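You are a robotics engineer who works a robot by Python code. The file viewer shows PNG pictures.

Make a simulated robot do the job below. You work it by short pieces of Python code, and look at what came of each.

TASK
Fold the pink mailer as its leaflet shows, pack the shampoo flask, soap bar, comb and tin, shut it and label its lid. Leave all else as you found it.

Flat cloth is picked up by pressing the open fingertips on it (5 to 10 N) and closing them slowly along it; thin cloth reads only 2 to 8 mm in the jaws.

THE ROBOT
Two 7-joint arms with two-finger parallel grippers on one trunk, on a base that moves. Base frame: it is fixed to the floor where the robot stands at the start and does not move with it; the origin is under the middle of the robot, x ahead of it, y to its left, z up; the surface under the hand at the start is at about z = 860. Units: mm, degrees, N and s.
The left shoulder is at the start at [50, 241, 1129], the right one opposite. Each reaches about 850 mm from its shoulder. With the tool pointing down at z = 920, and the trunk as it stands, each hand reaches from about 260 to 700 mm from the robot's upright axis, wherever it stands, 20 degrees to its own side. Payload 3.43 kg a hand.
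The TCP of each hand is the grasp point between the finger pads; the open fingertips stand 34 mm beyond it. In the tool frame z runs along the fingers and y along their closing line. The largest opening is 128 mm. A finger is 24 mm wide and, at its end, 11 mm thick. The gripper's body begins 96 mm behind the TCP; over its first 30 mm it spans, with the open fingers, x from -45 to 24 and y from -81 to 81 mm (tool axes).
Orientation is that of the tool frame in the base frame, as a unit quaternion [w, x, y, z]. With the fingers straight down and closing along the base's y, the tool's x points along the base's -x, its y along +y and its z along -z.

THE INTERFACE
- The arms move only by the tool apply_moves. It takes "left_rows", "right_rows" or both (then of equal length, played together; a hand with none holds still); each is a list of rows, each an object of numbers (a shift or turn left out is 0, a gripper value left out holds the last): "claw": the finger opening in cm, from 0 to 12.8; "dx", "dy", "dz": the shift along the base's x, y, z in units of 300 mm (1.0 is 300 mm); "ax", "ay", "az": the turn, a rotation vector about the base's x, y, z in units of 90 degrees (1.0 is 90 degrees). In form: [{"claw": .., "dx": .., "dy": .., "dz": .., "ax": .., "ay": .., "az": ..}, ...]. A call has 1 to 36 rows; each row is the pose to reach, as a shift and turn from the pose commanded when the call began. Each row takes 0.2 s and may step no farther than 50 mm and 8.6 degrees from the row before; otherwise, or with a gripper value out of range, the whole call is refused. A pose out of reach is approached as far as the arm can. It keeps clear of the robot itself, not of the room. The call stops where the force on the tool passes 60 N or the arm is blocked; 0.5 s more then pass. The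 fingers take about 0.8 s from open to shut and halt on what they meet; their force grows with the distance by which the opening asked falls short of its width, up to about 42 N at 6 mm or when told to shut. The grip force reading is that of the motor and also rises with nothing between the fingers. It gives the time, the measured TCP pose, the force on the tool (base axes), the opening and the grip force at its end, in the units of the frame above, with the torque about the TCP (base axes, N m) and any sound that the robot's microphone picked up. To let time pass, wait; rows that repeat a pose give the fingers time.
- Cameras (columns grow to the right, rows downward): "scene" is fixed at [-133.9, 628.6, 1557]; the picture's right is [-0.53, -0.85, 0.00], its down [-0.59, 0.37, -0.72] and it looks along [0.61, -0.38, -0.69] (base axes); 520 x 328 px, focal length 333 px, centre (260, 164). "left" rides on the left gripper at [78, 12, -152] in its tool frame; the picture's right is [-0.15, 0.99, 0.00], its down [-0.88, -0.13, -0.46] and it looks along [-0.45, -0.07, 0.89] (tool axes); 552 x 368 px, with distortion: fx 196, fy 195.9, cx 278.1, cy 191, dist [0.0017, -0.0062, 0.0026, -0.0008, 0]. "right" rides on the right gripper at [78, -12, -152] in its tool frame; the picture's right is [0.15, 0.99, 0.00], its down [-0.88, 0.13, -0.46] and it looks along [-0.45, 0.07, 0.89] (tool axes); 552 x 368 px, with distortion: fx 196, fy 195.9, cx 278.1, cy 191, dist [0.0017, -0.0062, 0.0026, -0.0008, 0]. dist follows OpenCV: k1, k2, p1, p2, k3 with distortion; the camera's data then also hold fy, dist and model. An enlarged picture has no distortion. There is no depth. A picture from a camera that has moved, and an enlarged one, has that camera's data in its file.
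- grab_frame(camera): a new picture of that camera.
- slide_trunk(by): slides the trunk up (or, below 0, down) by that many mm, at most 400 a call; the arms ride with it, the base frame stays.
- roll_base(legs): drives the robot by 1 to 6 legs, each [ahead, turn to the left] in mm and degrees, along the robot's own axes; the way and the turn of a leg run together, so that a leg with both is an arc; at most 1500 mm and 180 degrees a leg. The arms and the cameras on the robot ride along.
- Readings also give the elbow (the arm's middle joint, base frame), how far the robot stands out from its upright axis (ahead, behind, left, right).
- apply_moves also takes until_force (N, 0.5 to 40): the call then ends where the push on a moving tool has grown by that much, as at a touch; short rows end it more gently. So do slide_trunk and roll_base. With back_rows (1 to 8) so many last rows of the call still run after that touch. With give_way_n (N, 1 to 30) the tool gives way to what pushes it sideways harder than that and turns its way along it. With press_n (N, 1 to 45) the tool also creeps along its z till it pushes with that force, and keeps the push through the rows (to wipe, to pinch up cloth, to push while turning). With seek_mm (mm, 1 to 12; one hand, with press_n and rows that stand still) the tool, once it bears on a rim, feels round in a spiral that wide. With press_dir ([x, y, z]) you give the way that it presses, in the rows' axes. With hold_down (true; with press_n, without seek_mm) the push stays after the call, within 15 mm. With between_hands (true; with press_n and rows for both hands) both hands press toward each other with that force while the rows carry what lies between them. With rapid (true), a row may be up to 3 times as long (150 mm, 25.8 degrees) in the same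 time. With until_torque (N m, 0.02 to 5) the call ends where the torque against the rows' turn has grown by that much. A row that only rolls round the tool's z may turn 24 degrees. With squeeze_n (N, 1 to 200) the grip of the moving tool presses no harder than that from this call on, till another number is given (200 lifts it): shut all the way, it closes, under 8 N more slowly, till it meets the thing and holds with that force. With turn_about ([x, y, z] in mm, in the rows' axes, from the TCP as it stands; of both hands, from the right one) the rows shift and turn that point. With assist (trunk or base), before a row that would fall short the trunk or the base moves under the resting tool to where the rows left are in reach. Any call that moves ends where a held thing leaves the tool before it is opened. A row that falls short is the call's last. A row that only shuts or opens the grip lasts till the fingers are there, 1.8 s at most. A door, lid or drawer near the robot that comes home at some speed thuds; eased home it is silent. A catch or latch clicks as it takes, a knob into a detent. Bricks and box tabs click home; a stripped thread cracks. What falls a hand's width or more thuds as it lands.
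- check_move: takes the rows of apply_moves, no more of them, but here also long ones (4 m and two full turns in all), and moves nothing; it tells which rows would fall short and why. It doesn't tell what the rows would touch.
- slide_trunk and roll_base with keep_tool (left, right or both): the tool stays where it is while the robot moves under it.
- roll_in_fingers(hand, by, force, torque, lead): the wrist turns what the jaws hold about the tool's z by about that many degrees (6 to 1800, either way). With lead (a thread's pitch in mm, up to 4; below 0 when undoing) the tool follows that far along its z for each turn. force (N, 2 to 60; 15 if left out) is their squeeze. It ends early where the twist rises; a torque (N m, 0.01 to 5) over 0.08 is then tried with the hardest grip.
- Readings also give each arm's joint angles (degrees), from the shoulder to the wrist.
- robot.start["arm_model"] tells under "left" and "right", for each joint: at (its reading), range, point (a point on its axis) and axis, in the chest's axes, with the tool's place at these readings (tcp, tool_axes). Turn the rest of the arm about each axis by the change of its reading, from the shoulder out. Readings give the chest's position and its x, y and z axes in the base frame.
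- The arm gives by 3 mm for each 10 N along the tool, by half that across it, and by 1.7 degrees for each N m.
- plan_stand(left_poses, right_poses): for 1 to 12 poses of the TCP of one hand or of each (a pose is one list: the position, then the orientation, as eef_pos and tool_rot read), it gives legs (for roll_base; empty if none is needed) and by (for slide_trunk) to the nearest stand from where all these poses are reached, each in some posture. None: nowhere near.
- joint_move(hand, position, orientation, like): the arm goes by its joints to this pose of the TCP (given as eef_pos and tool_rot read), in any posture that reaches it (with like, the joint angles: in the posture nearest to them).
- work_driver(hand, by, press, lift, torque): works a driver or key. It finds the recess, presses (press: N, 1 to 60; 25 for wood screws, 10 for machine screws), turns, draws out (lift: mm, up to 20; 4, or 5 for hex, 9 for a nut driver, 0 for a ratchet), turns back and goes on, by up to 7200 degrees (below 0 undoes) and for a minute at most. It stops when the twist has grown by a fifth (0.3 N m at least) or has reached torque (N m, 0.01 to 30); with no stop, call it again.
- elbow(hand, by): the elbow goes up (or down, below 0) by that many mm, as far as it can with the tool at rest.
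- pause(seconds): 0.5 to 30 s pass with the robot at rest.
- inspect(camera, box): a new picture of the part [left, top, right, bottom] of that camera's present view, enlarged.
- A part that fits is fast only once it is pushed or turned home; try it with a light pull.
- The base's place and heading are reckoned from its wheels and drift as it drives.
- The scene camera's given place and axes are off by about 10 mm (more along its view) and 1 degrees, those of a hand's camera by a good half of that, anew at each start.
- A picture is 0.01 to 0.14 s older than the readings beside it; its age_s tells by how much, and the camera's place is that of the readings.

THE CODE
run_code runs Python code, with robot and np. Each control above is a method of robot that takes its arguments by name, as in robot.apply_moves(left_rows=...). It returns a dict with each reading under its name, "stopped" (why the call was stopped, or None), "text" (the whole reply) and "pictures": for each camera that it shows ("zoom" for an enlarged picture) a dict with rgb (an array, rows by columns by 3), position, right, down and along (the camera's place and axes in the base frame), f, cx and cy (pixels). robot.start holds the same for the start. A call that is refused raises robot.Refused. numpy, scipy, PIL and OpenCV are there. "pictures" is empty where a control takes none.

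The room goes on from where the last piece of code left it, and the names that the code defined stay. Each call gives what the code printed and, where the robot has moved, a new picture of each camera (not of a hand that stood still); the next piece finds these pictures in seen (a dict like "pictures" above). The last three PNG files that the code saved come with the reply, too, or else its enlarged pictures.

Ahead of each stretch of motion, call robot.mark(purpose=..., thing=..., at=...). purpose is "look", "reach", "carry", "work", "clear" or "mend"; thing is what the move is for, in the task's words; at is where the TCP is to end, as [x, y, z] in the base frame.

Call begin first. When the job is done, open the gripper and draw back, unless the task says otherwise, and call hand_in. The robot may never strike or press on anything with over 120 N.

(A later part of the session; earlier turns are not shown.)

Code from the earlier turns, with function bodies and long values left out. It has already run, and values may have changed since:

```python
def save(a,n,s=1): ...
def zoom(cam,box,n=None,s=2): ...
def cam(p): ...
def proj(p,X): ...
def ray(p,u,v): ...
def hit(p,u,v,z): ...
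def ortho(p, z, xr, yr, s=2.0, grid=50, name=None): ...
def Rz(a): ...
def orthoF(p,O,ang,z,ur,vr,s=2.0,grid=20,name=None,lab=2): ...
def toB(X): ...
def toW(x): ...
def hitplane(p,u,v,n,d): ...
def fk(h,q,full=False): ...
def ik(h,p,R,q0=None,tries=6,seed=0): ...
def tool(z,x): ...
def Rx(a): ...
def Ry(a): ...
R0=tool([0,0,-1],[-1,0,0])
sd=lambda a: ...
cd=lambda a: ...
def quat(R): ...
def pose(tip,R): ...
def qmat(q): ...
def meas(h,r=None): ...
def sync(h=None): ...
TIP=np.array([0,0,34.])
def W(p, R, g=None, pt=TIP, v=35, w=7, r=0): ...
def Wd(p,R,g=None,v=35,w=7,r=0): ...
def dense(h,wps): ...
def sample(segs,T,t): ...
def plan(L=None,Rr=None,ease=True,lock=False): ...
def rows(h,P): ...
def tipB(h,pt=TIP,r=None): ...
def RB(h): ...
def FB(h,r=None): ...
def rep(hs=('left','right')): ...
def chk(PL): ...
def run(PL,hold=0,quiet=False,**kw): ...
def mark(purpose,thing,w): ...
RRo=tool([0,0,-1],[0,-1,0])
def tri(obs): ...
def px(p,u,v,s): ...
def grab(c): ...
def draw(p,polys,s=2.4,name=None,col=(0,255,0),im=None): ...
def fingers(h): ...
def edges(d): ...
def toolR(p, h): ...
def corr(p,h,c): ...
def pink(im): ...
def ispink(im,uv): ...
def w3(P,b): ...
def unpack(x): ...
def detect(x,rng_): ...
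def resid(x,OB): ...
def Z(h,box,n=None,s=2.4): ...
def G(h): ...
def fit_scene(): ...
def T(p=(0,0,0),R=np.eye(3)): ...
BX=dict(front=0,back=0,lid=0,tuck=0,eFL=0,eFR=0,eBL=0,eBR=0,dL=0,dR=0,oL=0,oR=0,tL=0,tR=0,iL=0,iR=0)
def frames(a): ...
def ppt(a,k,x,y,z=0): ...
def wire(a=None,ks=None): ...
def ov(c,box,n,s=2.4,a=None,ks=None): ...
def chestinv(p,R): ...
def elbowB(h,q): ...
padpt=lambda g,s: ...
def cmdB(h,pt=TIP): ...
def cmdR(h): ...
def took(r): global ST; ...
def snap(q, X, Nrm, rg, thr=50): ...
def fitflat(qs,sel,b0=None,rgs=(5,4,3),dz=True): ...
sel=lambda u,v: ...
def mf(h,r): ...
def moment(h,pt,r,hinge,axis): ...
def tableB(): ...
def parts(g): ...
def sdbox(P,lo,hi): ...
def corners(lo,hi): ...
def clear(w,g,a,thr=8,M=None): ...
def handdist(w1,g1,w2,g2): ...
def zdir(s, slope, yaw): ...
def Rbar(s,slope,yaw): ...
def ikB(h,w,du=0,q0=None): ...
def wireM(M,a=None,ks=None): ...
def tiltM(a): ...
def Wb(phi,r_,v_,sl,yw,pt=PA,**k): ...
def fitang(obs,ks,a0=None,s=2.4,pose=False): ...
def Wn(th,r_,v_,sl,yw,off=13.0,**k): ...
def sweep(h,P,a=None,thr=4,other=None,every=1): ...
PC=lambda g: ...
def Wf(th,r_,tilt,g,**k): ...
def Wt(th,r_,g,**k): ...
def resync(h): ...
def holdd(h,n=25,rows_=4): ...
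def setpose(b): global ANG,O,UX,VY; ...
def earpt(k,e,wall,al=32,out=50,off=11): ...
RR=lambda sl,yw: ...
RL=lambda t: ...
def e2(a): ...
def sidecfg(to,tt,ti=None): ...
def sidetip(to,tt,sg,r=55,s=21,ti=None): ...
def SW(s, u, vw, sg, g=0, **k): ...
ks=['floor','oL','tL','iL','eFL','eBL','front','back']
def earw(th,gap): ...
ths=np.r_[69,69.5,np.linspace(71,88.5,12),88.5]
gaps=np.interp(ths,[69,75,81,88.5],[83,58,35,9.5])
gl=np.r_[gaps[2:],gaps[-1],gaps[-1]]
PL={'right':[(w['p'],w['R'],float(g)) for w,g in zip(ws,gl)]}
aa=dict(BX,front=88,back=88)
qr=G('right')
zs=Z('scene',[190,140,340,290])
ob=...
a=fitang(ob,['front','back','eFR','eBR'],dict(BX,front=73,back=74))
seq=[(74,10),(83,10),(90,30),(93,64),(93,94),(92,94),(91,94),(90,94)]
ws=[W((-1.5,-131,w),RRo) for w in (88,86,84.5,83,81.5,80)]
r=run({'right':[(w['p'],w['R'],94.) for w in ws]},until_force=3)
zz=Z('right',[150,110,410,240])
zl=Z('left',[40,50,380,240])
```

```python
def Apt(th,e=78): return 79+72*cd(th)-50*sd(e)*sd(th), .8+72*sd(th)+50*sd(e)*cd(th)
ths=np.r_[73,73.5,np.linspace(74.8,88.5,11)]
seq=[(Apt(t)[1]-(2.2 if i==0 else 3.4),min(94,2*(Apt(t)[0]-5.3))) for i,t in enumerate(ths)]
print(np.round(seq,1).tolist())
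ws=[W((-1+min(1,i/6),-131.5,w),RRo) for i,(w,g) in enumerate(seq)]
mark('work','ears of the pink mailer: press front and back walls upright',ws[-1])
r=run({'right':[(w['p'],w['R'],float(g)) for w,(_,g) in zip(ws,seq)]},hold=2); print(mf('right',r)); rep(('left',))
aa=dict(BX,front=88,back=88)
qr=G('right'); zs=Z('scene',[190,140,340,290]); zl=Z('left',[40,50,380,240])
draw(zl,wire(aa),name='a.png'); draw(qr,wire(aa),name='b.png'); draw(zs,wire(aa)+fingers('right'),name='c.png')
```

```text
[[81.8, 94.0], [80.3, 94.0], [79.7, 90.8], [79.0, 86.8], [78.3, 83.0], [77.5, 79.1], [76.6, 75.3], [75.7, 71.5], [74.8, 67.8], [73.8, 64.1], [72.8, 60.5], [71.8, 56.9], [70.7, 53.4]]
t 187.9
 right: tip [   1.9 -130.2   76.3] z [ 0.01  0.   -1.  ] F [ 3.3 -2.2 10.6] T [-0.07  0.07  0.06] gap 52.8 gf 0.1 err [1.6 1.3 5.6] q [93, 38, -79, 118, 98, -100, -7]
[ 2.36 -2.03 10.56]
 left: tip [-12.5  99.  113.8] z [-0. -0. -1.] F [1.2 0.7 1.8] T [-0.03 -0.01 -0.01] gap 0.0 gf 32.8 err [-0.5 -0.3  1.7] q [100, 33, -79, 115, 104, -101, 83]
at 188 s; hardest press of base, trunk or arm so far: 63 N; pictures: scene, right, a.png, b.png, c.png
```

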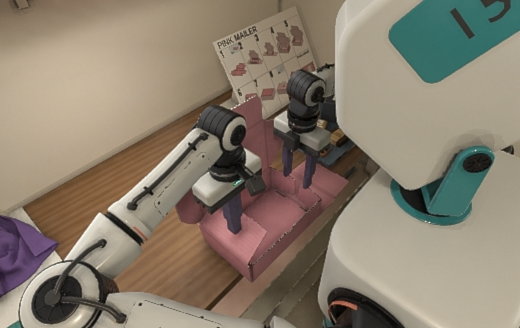

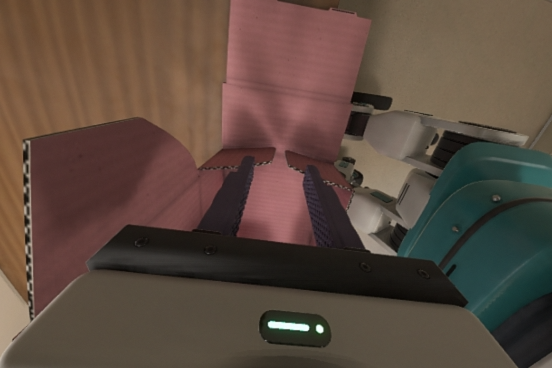

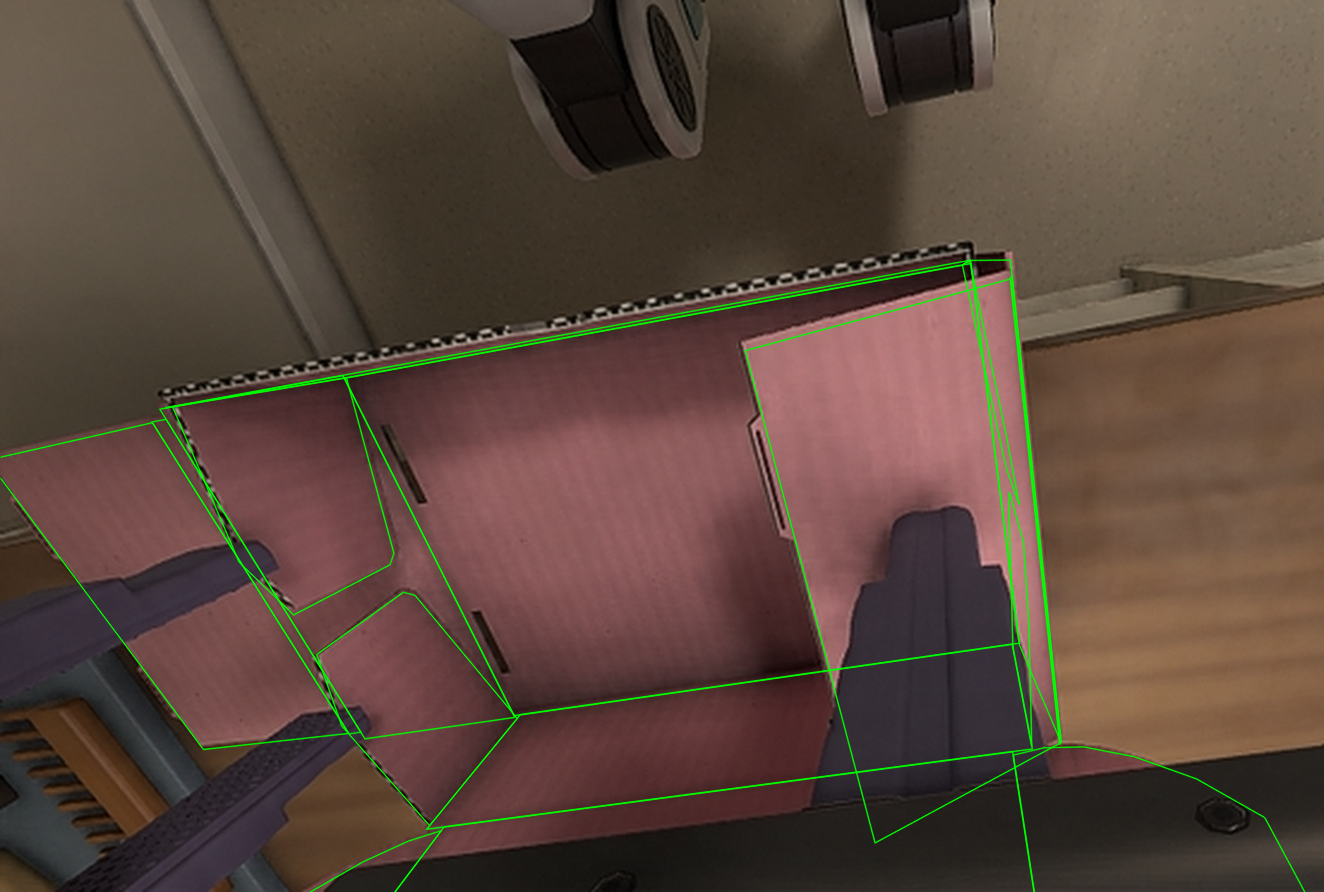

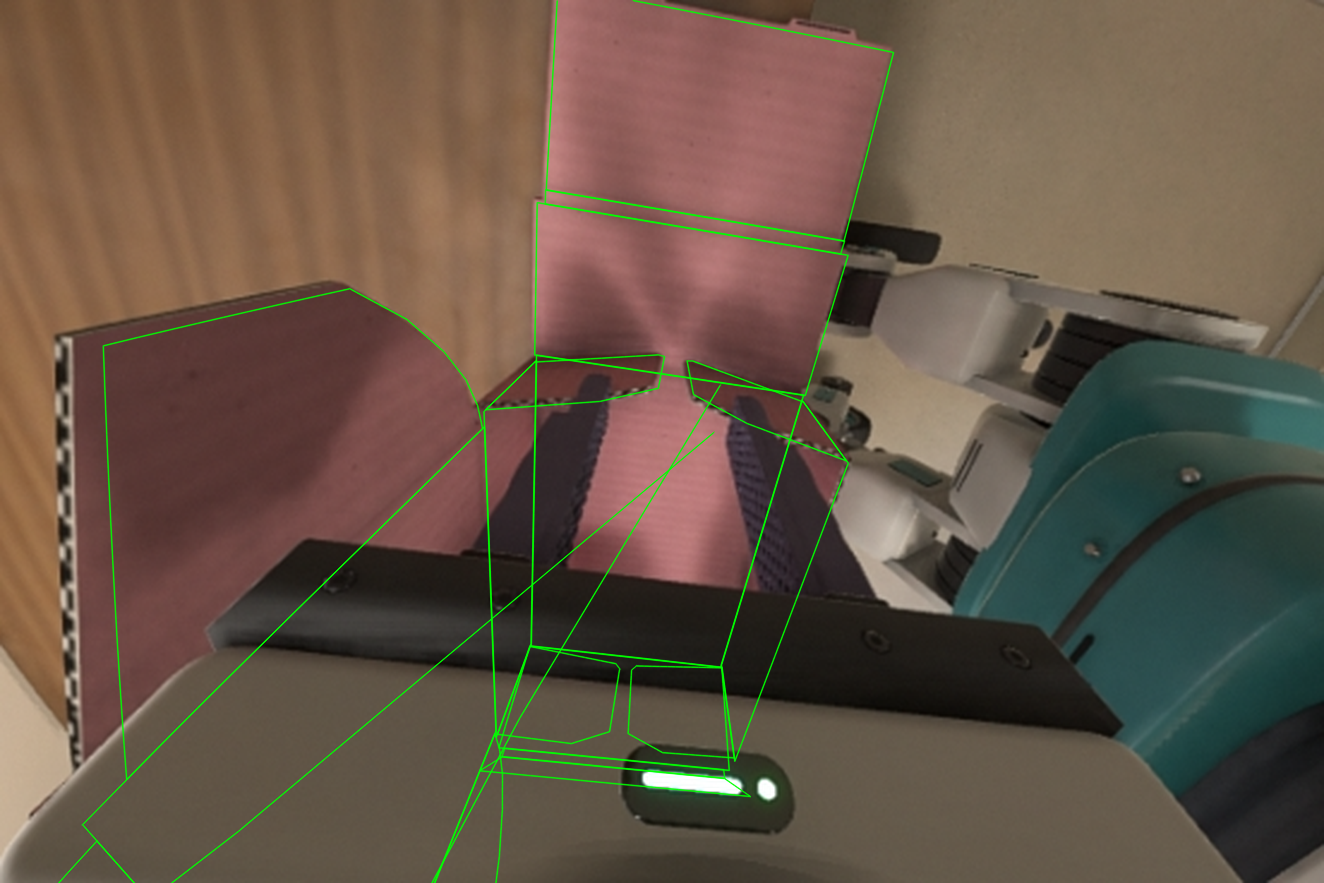

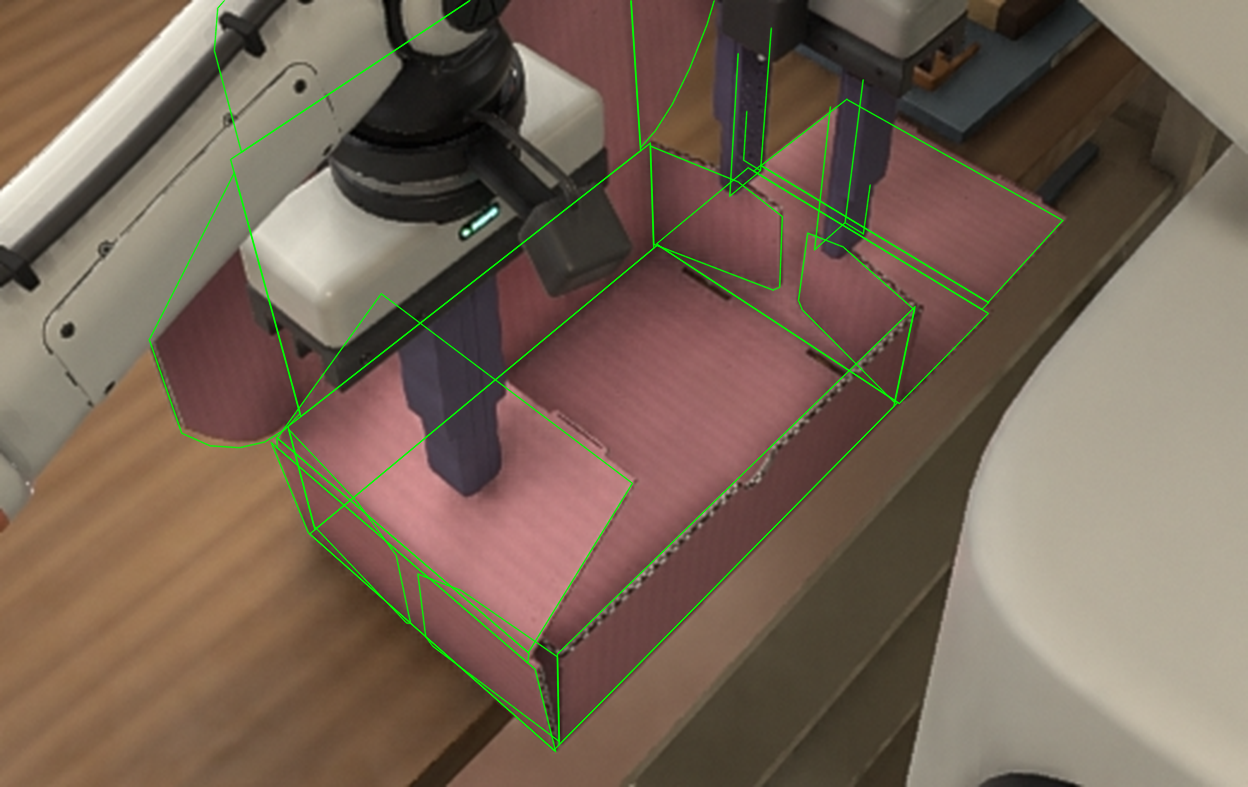

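```python
BX.update(front=86.5,back=87)
def innerpts(to,be,r,ft=.42):
    H1,H2,ph=sidecfg(to,be*ft,be*(1-ft)); return H2+r*e2(ph)+.8*e2(ph-90),H1,ph
def pinchW(s,u,vin,vout,w,**k): return W((u,s*(vin+vout)/2,w),R0,vout-vin,**k)
L=[]
C,H1,ph=innerpts(85,73,54); L.append(pinchW(1,-10,C[0]+11,C[0]+11+24,C[1],v=10,r=.5)); print(C,ph)
C,H1,ph=innerpts(86,86,59); L.append(pinchW(1,-8,C[0]+11,136,C[1],v=8,r=.3)); print(C,ph)
for to,be,r_,vo in [(86,97,49,136),(86,112,49,134),(87,128,50,130),(88,143,50,127)]:
    C,H1,ph=innerpts(to,be,r_); L.append(pinchW(1,-6,C[0],vo,C[1],v=8,r=.3)); print(C.round(1),H1.round(1),ph,L[-1]['g'])
P=plan(L,None); chk(P)
for p,R_,g in P['left']:
    t=toB(p+R_@TIP); print(round(t[1]-g/2,1),round(t[1]+g/2,1),round(t[2],1),round(g,1))
sweep('left',P['left'],dict(BX,oL=0,tL=0,iL=0,eFL=0,eBL=0),thr=12,other='right')
```

```text
[ 76.84511963 105.06224281] 158.0
[66.33002304 92.86442887] 172.0
[75.3 81.8] [127.9  78.6] 183.0 60.74245644290369
[76.9 68.8] [127.9  78.6] 198.0 57.13953234708045
[80.4 54.6] [126.6  78.7] 215.0 49.63617774981293
[87.9 43.7] [125.2  78.8] 231.0 39.12691145840455
10 rows: every row is in reach
92.3 107.0 107.8 14.6
83.9 120.9 100.5 37.0
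78.0 134.1 93.7 56.1
76.1 136.0 86.2 59.9
75.7 135.5 78.5 59.8
76.6 134.3 70.7 57.7
78.3 132.4 62.9 54.1
80.3 130.2 55.1 49.9
85.2 128.0 47.5 42.8
87.9 127.0 43.7 39.1
at 188 s; hardest press of base, trunk or arm so far: 63 N; pictures: scene
```

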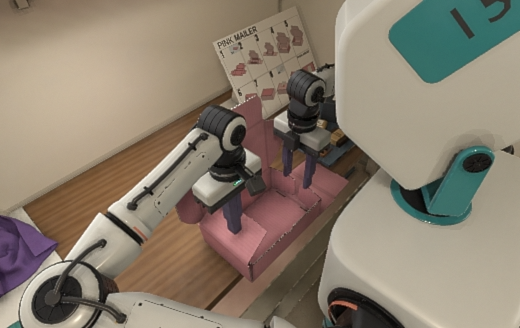

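```python
L1=L[:2]; L2=L[2:]
mark('work','left inner wall of the pink mailer: roll it over the ears',L[-1])
r=run(plan(L1,None),hold=1); rep(('right',))
aa=dict(BX,oL=86,tL=36,iL=50)
zs=Z('scene',[190,190,300,290]); zl=Z('left',[200,50,380,240]); zz=Z('left',[270,70,340,130])
draw(zl,wire(aa,ks),name='a.png'); draw(zz,[],name='b.png'); draw(zs,wire(aa,ks)+fingers('left'),name='c.png')
```

```text
t 189.2
 left: tip [ -7.  106.2  94.4] z [-0.   -0.01 -1.  ] F [-0.8 -1.2  1.6] T [-0.13  0.04 -0.05] gap 58.2 gf 0.8 err [ 1.  -0.1  1.5] q [97, 35, -80, 116, 102, -100, 82]
 right: tip [   1.7 -130.1   76.3] z [ 0.01  0.   -1.  ] F [ 3.  -1.9 10.5] T [-0.02  0.04  0.  ] gap 52.8 gf 0.1 err [1.5 1.3 5.6] q [93, 38, -79, 118, 98, -100, -7]
at 189 s; hardest press of base, trunk or arm so far: 63 N; pictures: scene, left, a.png, b.png, c.png
```

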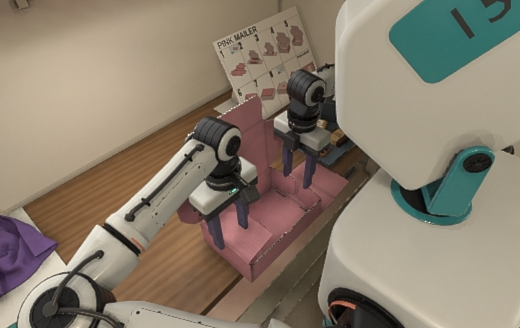

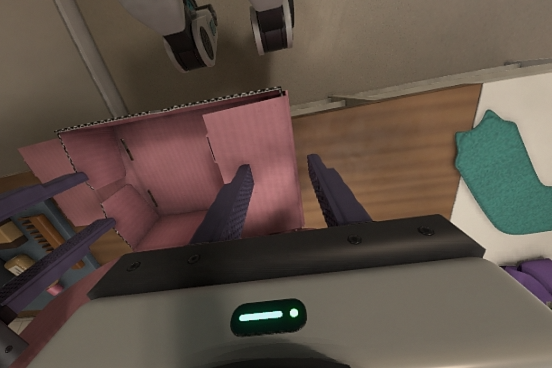

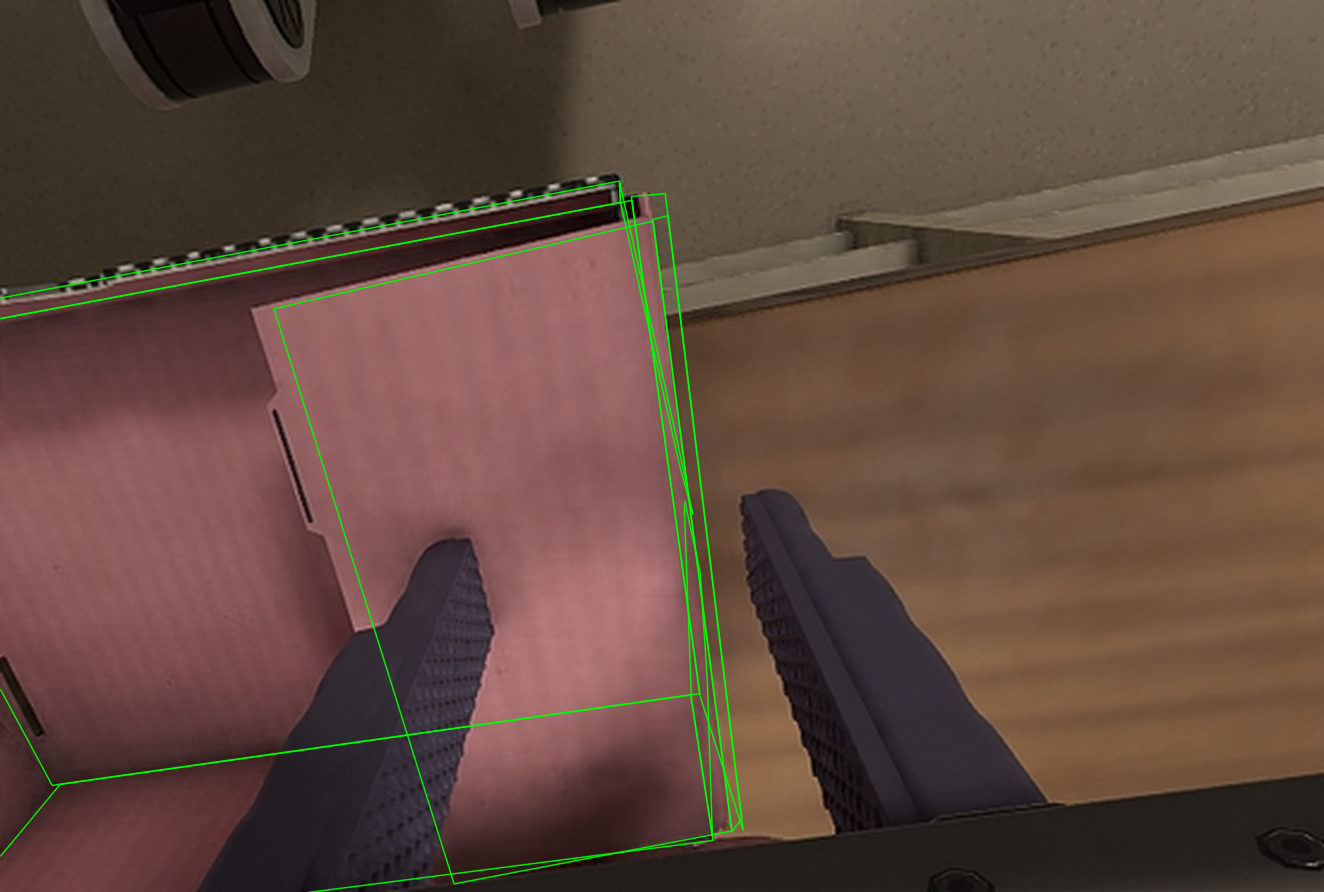

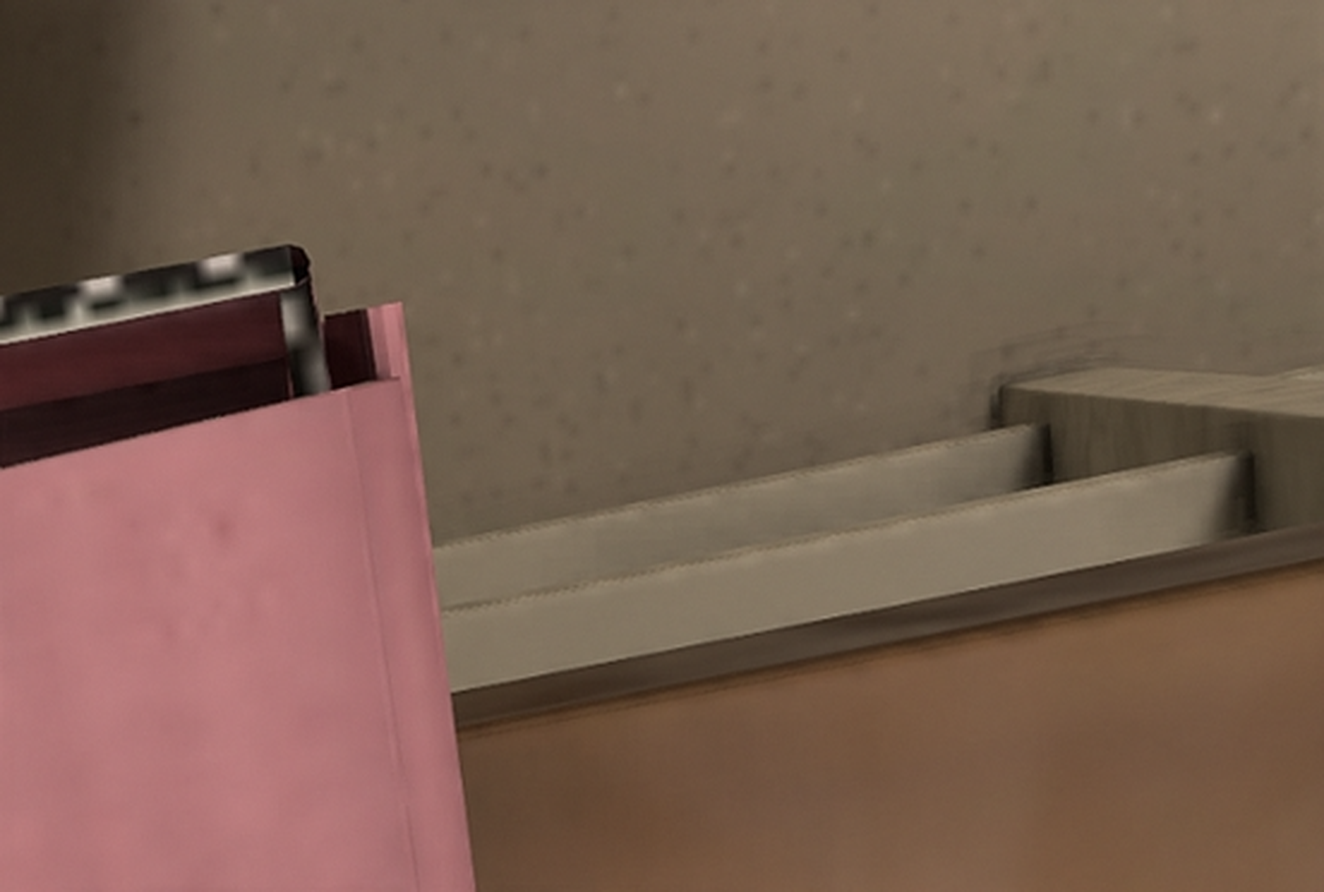

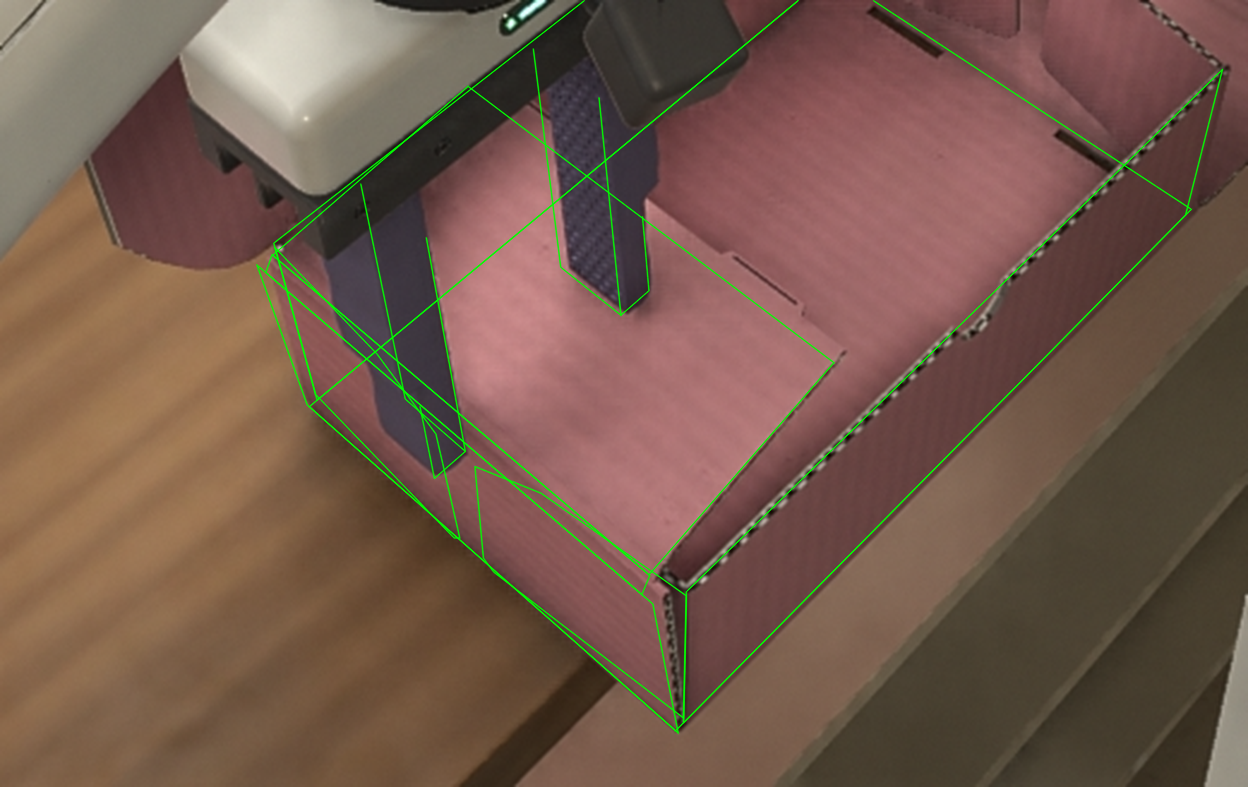

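```python
L2=[]
for to,be,r_,vo in [(88,95,46,133),(88,110,47,130),(88.5,126,48,127),(89,141,49,125.5),(89,155,50,125),(89,165,50,124.5)]:
    C,H1,ph=innerpts(to,be,r_); L2.append(pinchW(1,-5,C[0],vo,C[1],v=7,r=.3)); print(C.round(1),H1.round(1),ph,round(L2[-1]['g'],1))
P=plan(L2,None)
gs=[g for _,_,g in P['left']]; gs2=gs[1:]+gs[-1:]
P={'left':[(p,R_,(g+g2)/2) for (p,R_,g),g2 in zip(P['left'],gs2)]}
print(np.round([g for _,_,g in P['left']]))
r=run(P,hold=2); print(mf('left',r)); rep(('right',))
aa=dict(BX,oL=89,tL=70,iL=95)
zs=Z('scene',[190,190,300,290]); zl=Z('left',[200,50,380,240]); zz=Z('left',[250,50,320,130]); zr=Z('right',[200,200,350,260])
draw(zl,wire(aa,ks),name='a.png'); draw(zz,[],name='b.png'); draw(zs,wire(aa,ks)+fingers('left'),name='c.png')
```

```text
[75.4 82. ] [125.2  78.8] 183.0 57.6
[76.  69.4] [125.2  78.8] 198.0 54.0
[79.7 56.1] [124.5  78.8] 214.5 47.3
[86.5 45. ] [123.9  78.8] 230.0 39.0
[95.6 36.9] [123.9  78.8] 244.0 29.4
[103.5  33.2] [123.9  78.8] 254.00000000000003 21.0
[58. 57. 55. 53. 50. 47. 42. 37. 30. 24. 21.]
t 192.0
 left: tip [ -3.9 112.4  34.5] z [-0. -0. -1.] F [ 0.1 -1.5  1.1] T [-0.07 -0.03 -0.02] gap 20.5 gf 0.3 err [ 1.2 -1.5  1.3] q [91, 36, -84, 118, 94, -95, 81]
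[-0.07 -2.1   2.76]
 right: tip [   1.7 -130.1   77.1] z [ 0.01  0.   -1.  ] F [-0.3 -1.3  9.7] T [-0.05  0.01 -0.03] gap 52.8 gf 0.0 err [1.5 1.4 6.4] q [93, 38, -79, 118, 98, -100, -7]
at 192 s; hardest press of base, trunk or arm so far: 63 N; pictures: scene, left, a.png, b.png, c.png
```

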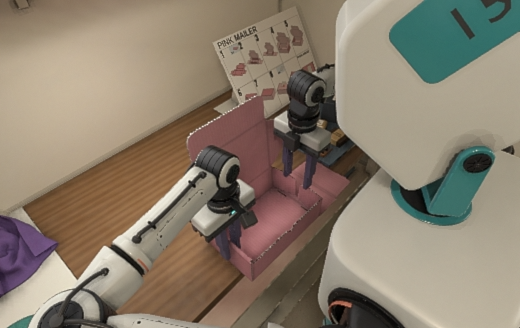

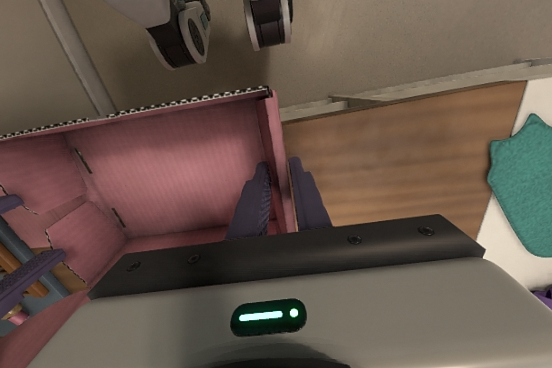

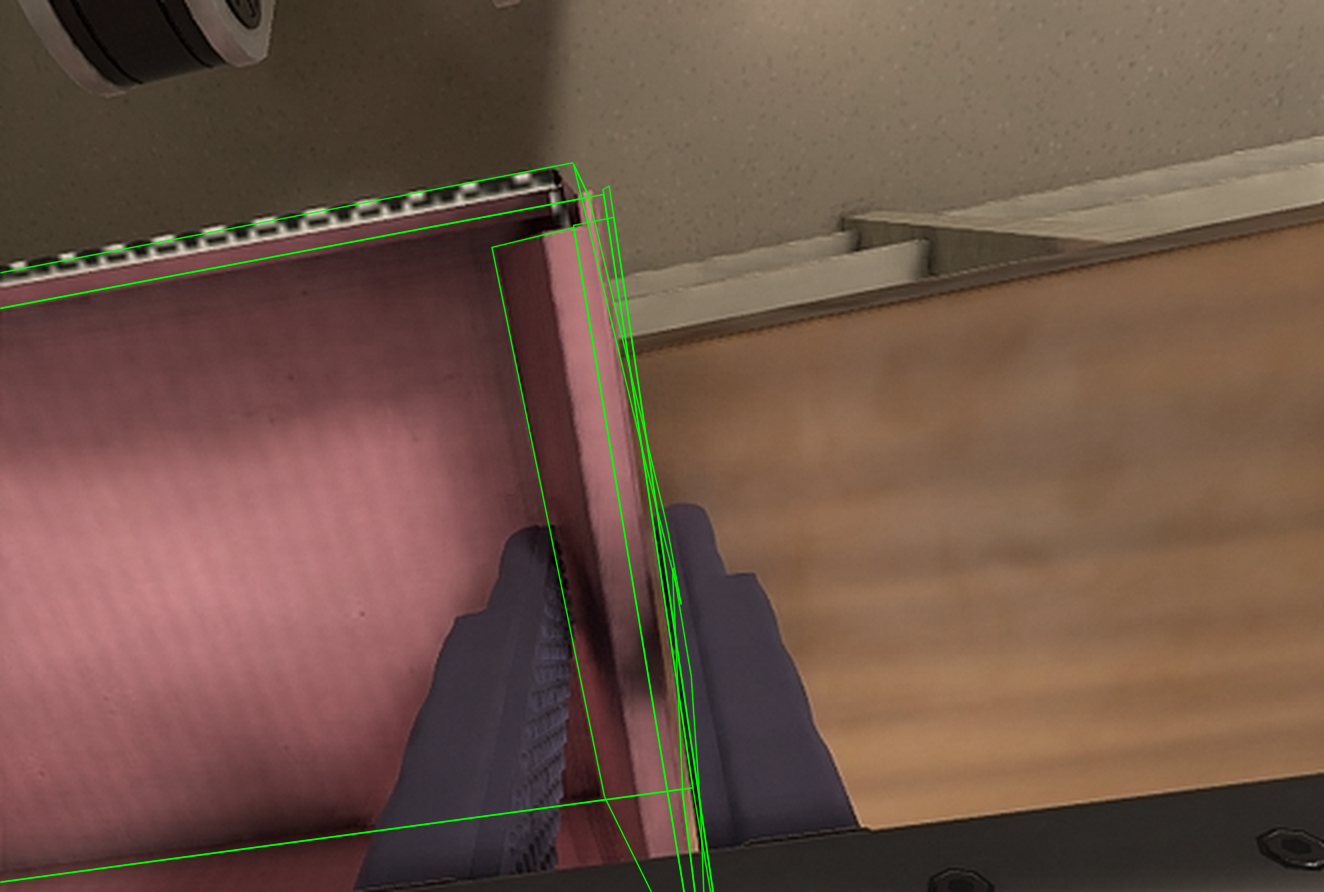

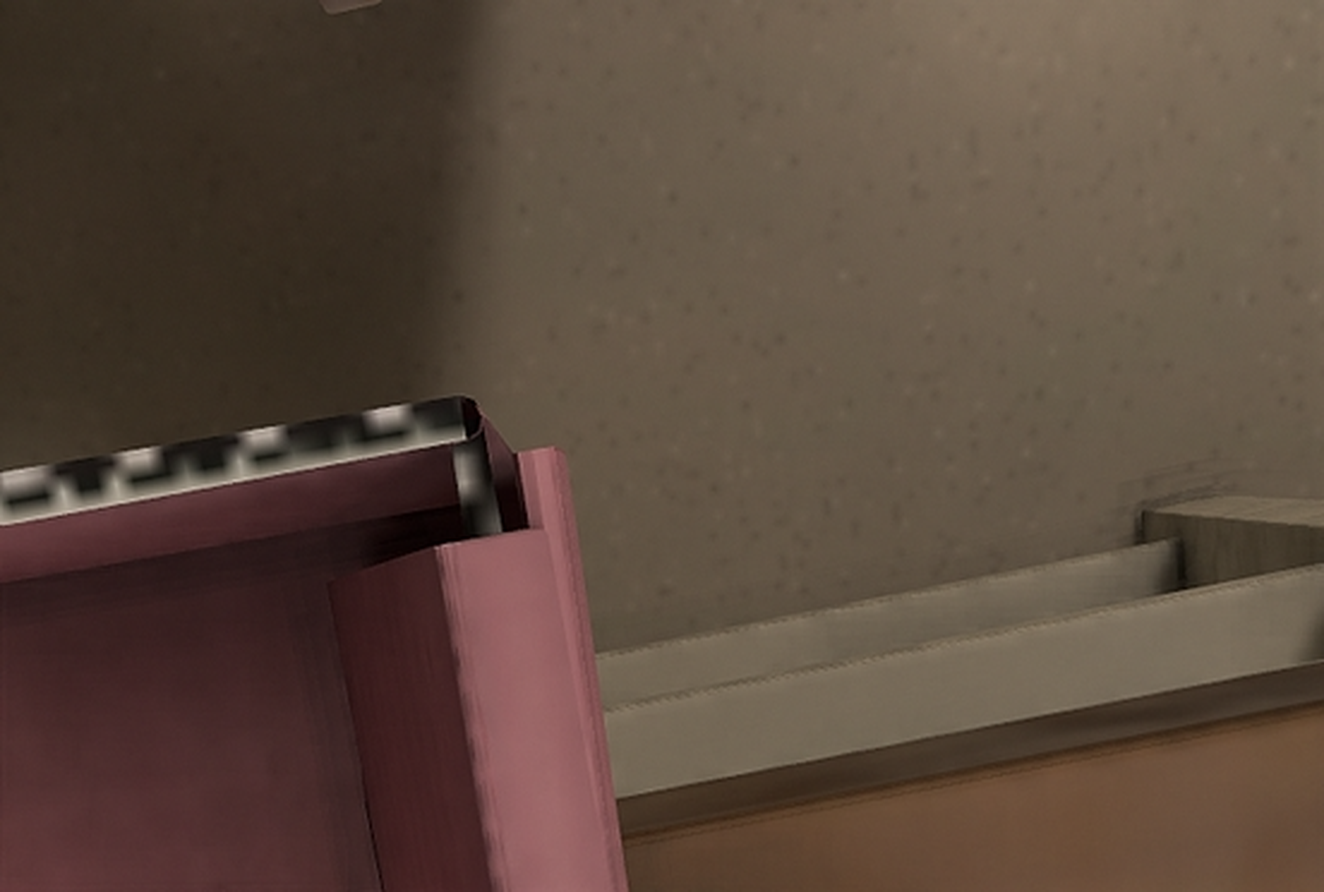

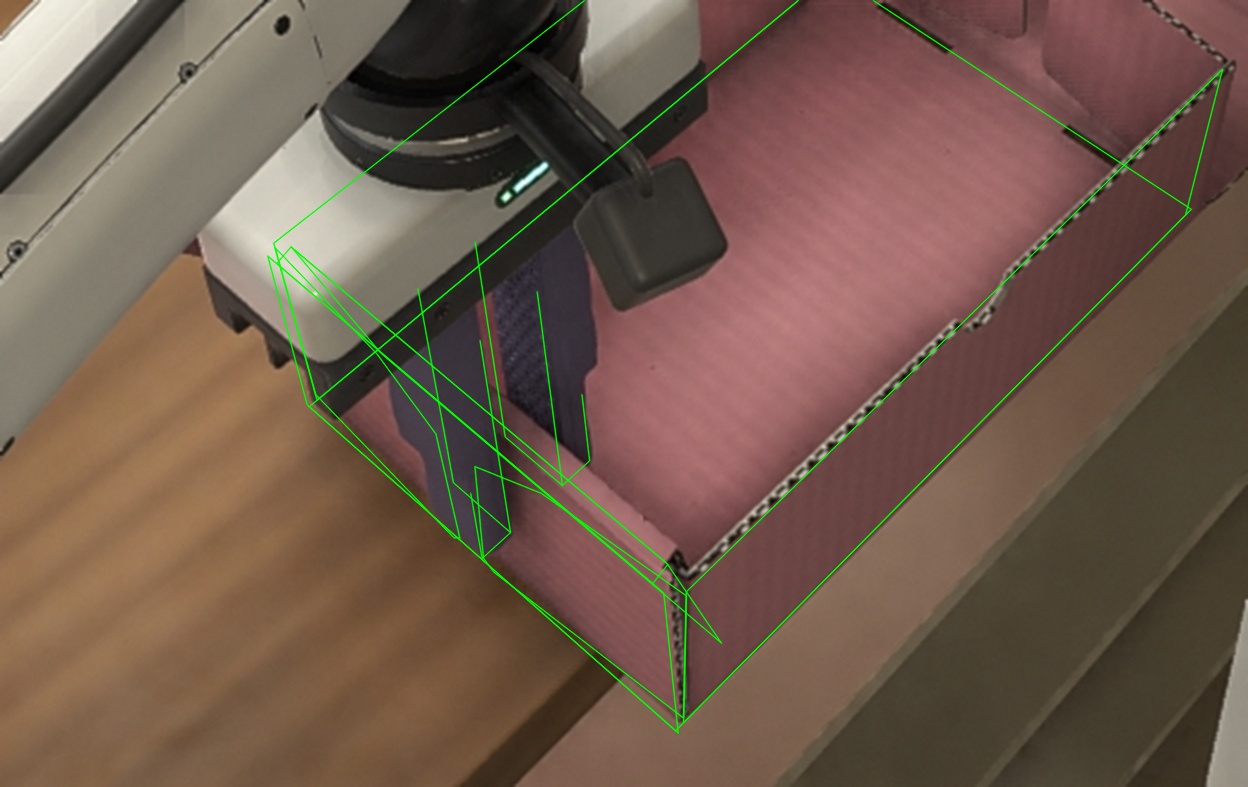

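```python
seq=[(115.4,32.5,15),(117,31.8,11),(118.6,31,7.5),(119.6,30.4,4),(120,30,4),(120,30,4),(120,30,4)]
ws=[W((-5,v,w),R0) for v,w,g in seq]
mark('work','left inner wall of the pink mailer: press it out, tabs into slots',ws[-1])
r=run({'left':[(w['p'],w['R'],float(s[2])) for w,s in zip(ws,seq)]}); print(mf('left',r)); rep(('right',)); print(r['text'][-900:])
aa=dict(BX,oL=90,tL=90,iL=90,eFL=90,eBL=90)
zs=Z('scene',[190,190,300,290]); zl=Z('left',[200,50,380,240]); zz=Z('left',[250,50,320,130]); zr=Z('right',[200,200,350,260])
draw(zl,wire(aa,ks),name='a.png'); draw(zz,[],name='b.png'); draw(zs,wire(aa,ks)+fingers('left'),name='c.png')
```

```text
t 193.4
 left: tip [ -4.3 118.7  32.6] z [ 0.  0. -1.] F [-0.2 -6.3  4.3] T [0.37 0.06 0.  ] gap 8.2 gf 32.0 err [ 0.7 -1.3  2.6] q [91, 37, -85, 119, 93, -95, 80]
[-0.77 -6.49  3.89]
 right: tip [   1.9 -129.6   77.1] z [ 0.01  0.01 -1.  ] F [ 0.3  0.6 10.6] T [0.04 0.01 0.01] gap 53.1 gf 0.1 err [1.6 1.7 6.4] q [93, 38, -79, 118, 98, -100, -7]
t_ft_torque: [0.34, 0.16, 0.0]
left_finger_gap: 8.2
left_gripper_force: 32.0
left_joint angles: [90.7, 37.3, -84.6, 118.8, 93.4, -94.8, 80.2]
left_elbow: [109.2, 750.6, 1138.4]
right_eef_pos: [323.2, 249.7, 971.1]
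right_tool_rot: [-0.006, 0.795, -0.606, 0.001]
right_force: [0.1, 0.6, 10.6]
right_mean force: [-0.07, 0.58, 9.99]
right_ft_torque: [0.04, 0.02, 0.01]
right_finger_gap: 53.1
right_gripper_force: 0.1
right_joint angles: [93.3, 38.2, -78.9, 118.5, 98.2, -99.9, -7.4]
right_elbow: [344.9, -46.0, 1150.9]
left joints allow a turn about the tool's z of: [250.0, -90.0]
trunk travel left (down, up): [-302.0, 99.0]
robot x, y, heading: [-70.0, 263.3, 16.8]
stands out: [435.0, 280.0, 473.0, 481.0]
chest position: [-71.7, 264.8, 1131.3]
chest axes: [[0.9575, 0.2884, 0.0009], [-0.2884, 0.9575, 0.0006], [-0.0007, -0.0008, 1.0]]
hardest press of base, trunk or arm so far: 63 N
stops so far: 1
at 193 s; hardest press of base, trunk or arm so far: 63 N; pictures: scene, left, a.png, b.png, c.png
```

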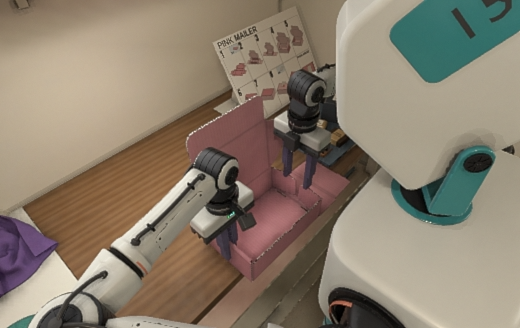

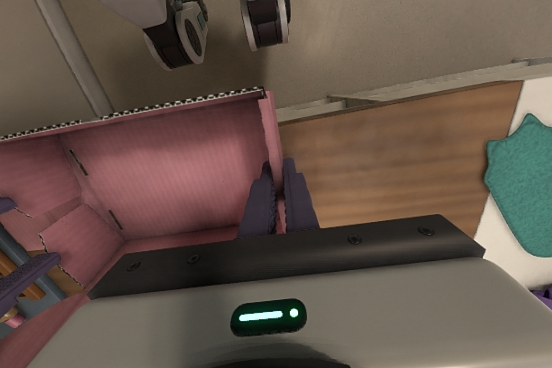

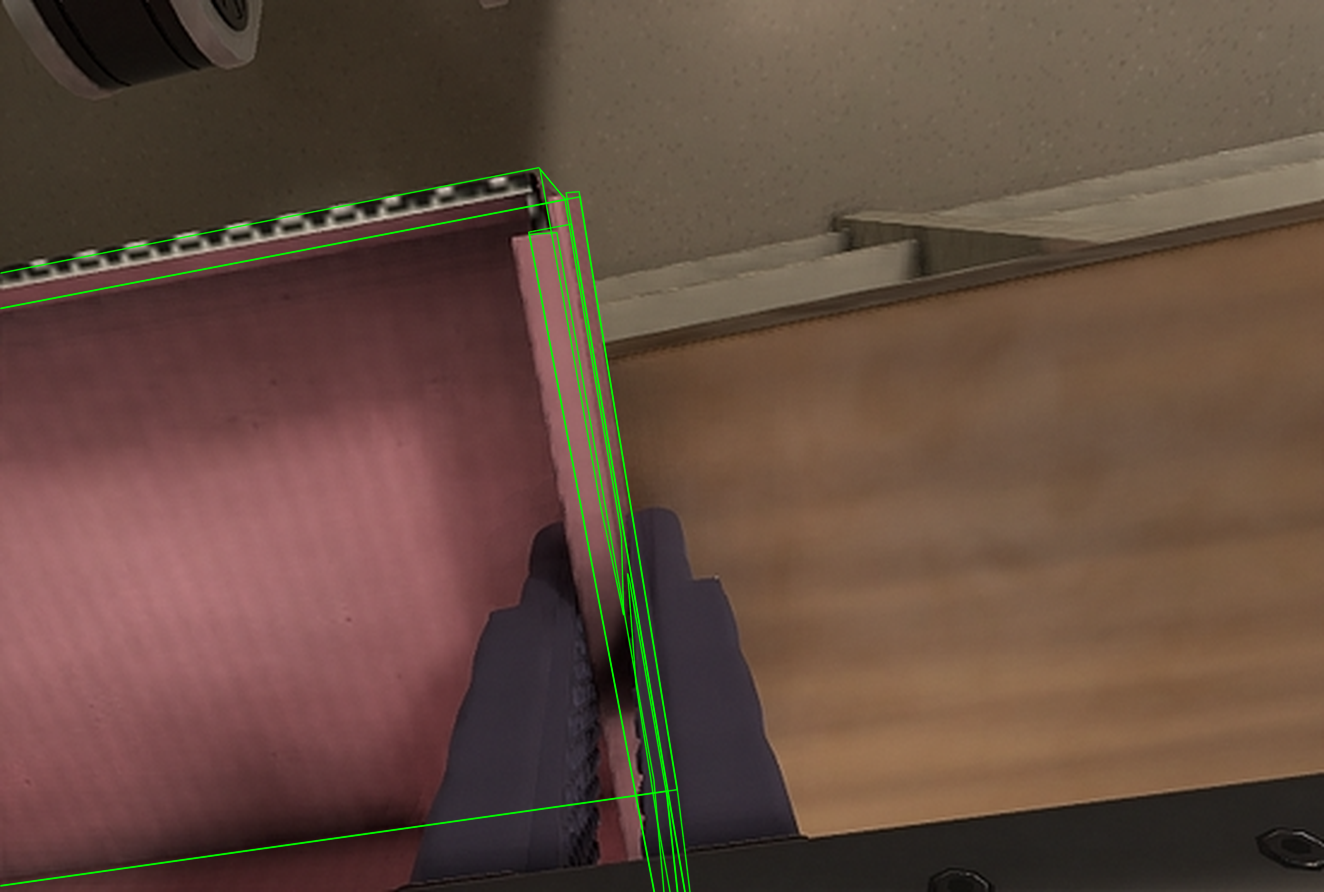

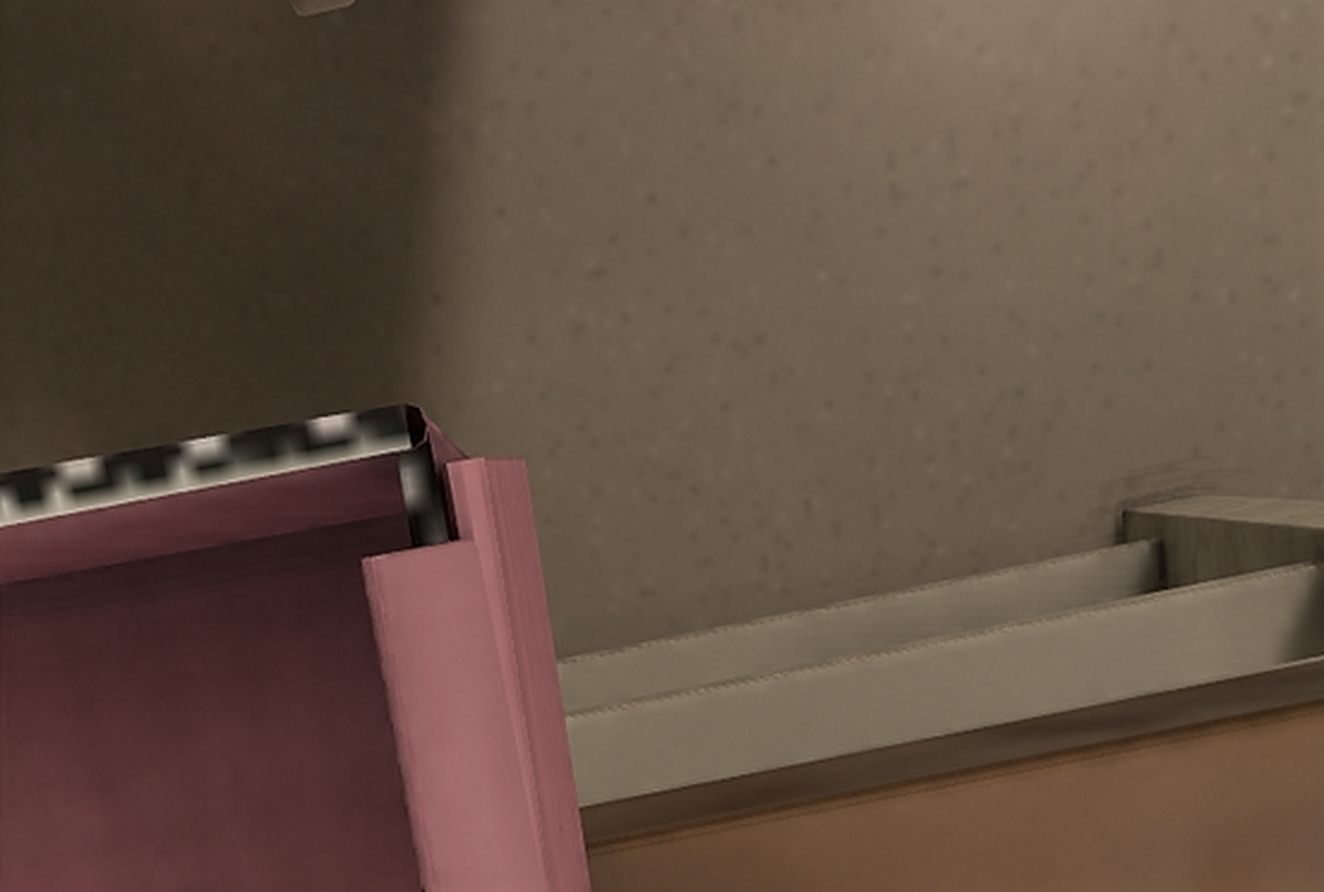

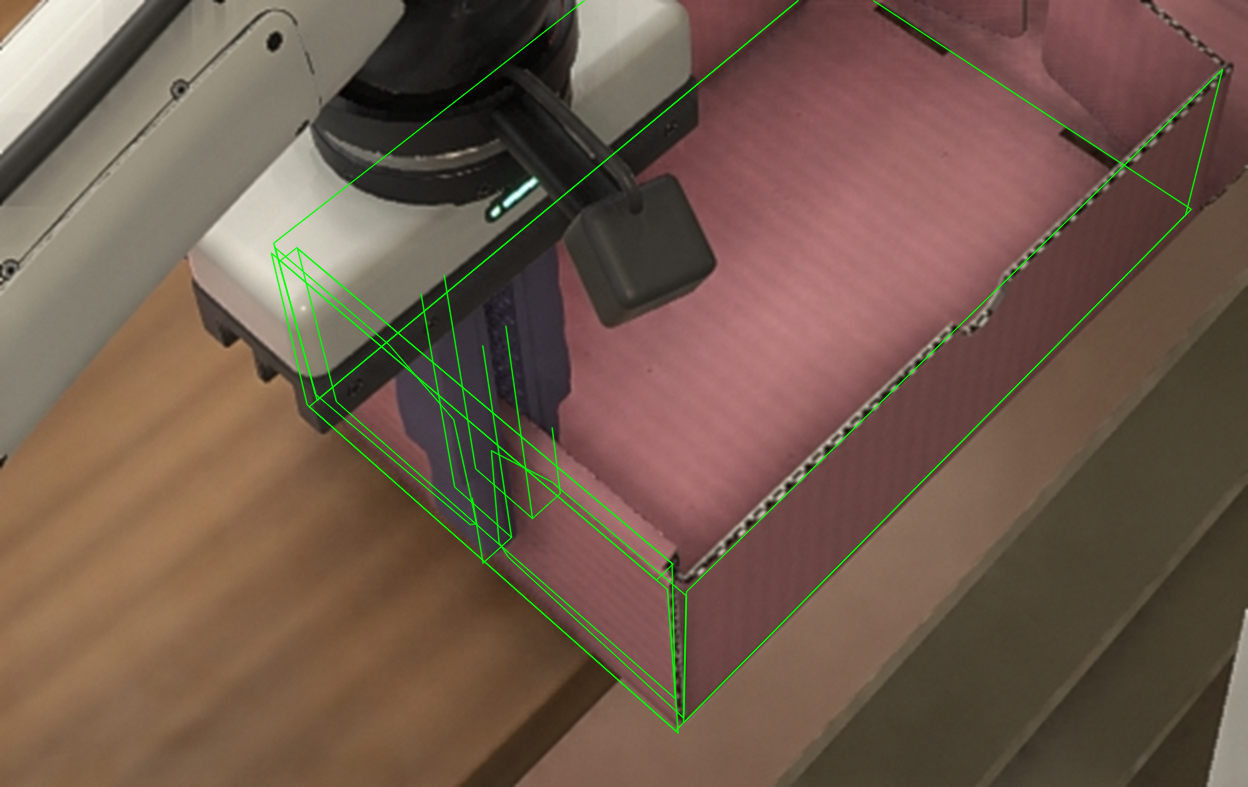

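```python
print(r['text'][:600])
zs=Z('scene',[225,235,285,290]); draw(zs,[],name='a.png')
zs2=Z('scene',[260,175,340,235]); draw(zs2,[],name='b.png')
zl=Z('left',[0,70,300,270]); draw(zl,[],name='c.png')
```

```text
t: 193.4
left_eef_pos: [250.8, 487.5, 926.6]
left_tool_rot: [0.0, -0.132, 0.991, 0.0]
left_force: [1.5, -6.1, 4.3]
left_mean force: [1.0, -6.46, 3.89]
left_ft_torque: [0.34, 0.16, 0.0]
left_finger_gap: 8.2
left_gripper_force: 32.0
left_joint angles: [90.7, 37.3, -84.6, 118.8, 93.4, -94.8, 80.2]
left_elbow: [109.2, 750.6, 1138.4]
right_eef_pos: [323.2, 249.7, 971.1]
right_tool_rot: [-0.006, 0.795, -0.606, 0.001]
right_force: [0.1, 0.6, 10.6]
right_mean force: [-0.07, 0.58, 9.99]
right_ft_torque: [0.04, 0.02, 0.01]
right_finger_gap: 53.1
right_gripper_force: 0.1
right_joint angles: [93.3, 38.2,
at 193 s; hardest press of base, trunk or arm so far: 63 N; pictures: a.png, b.png, c.png
```

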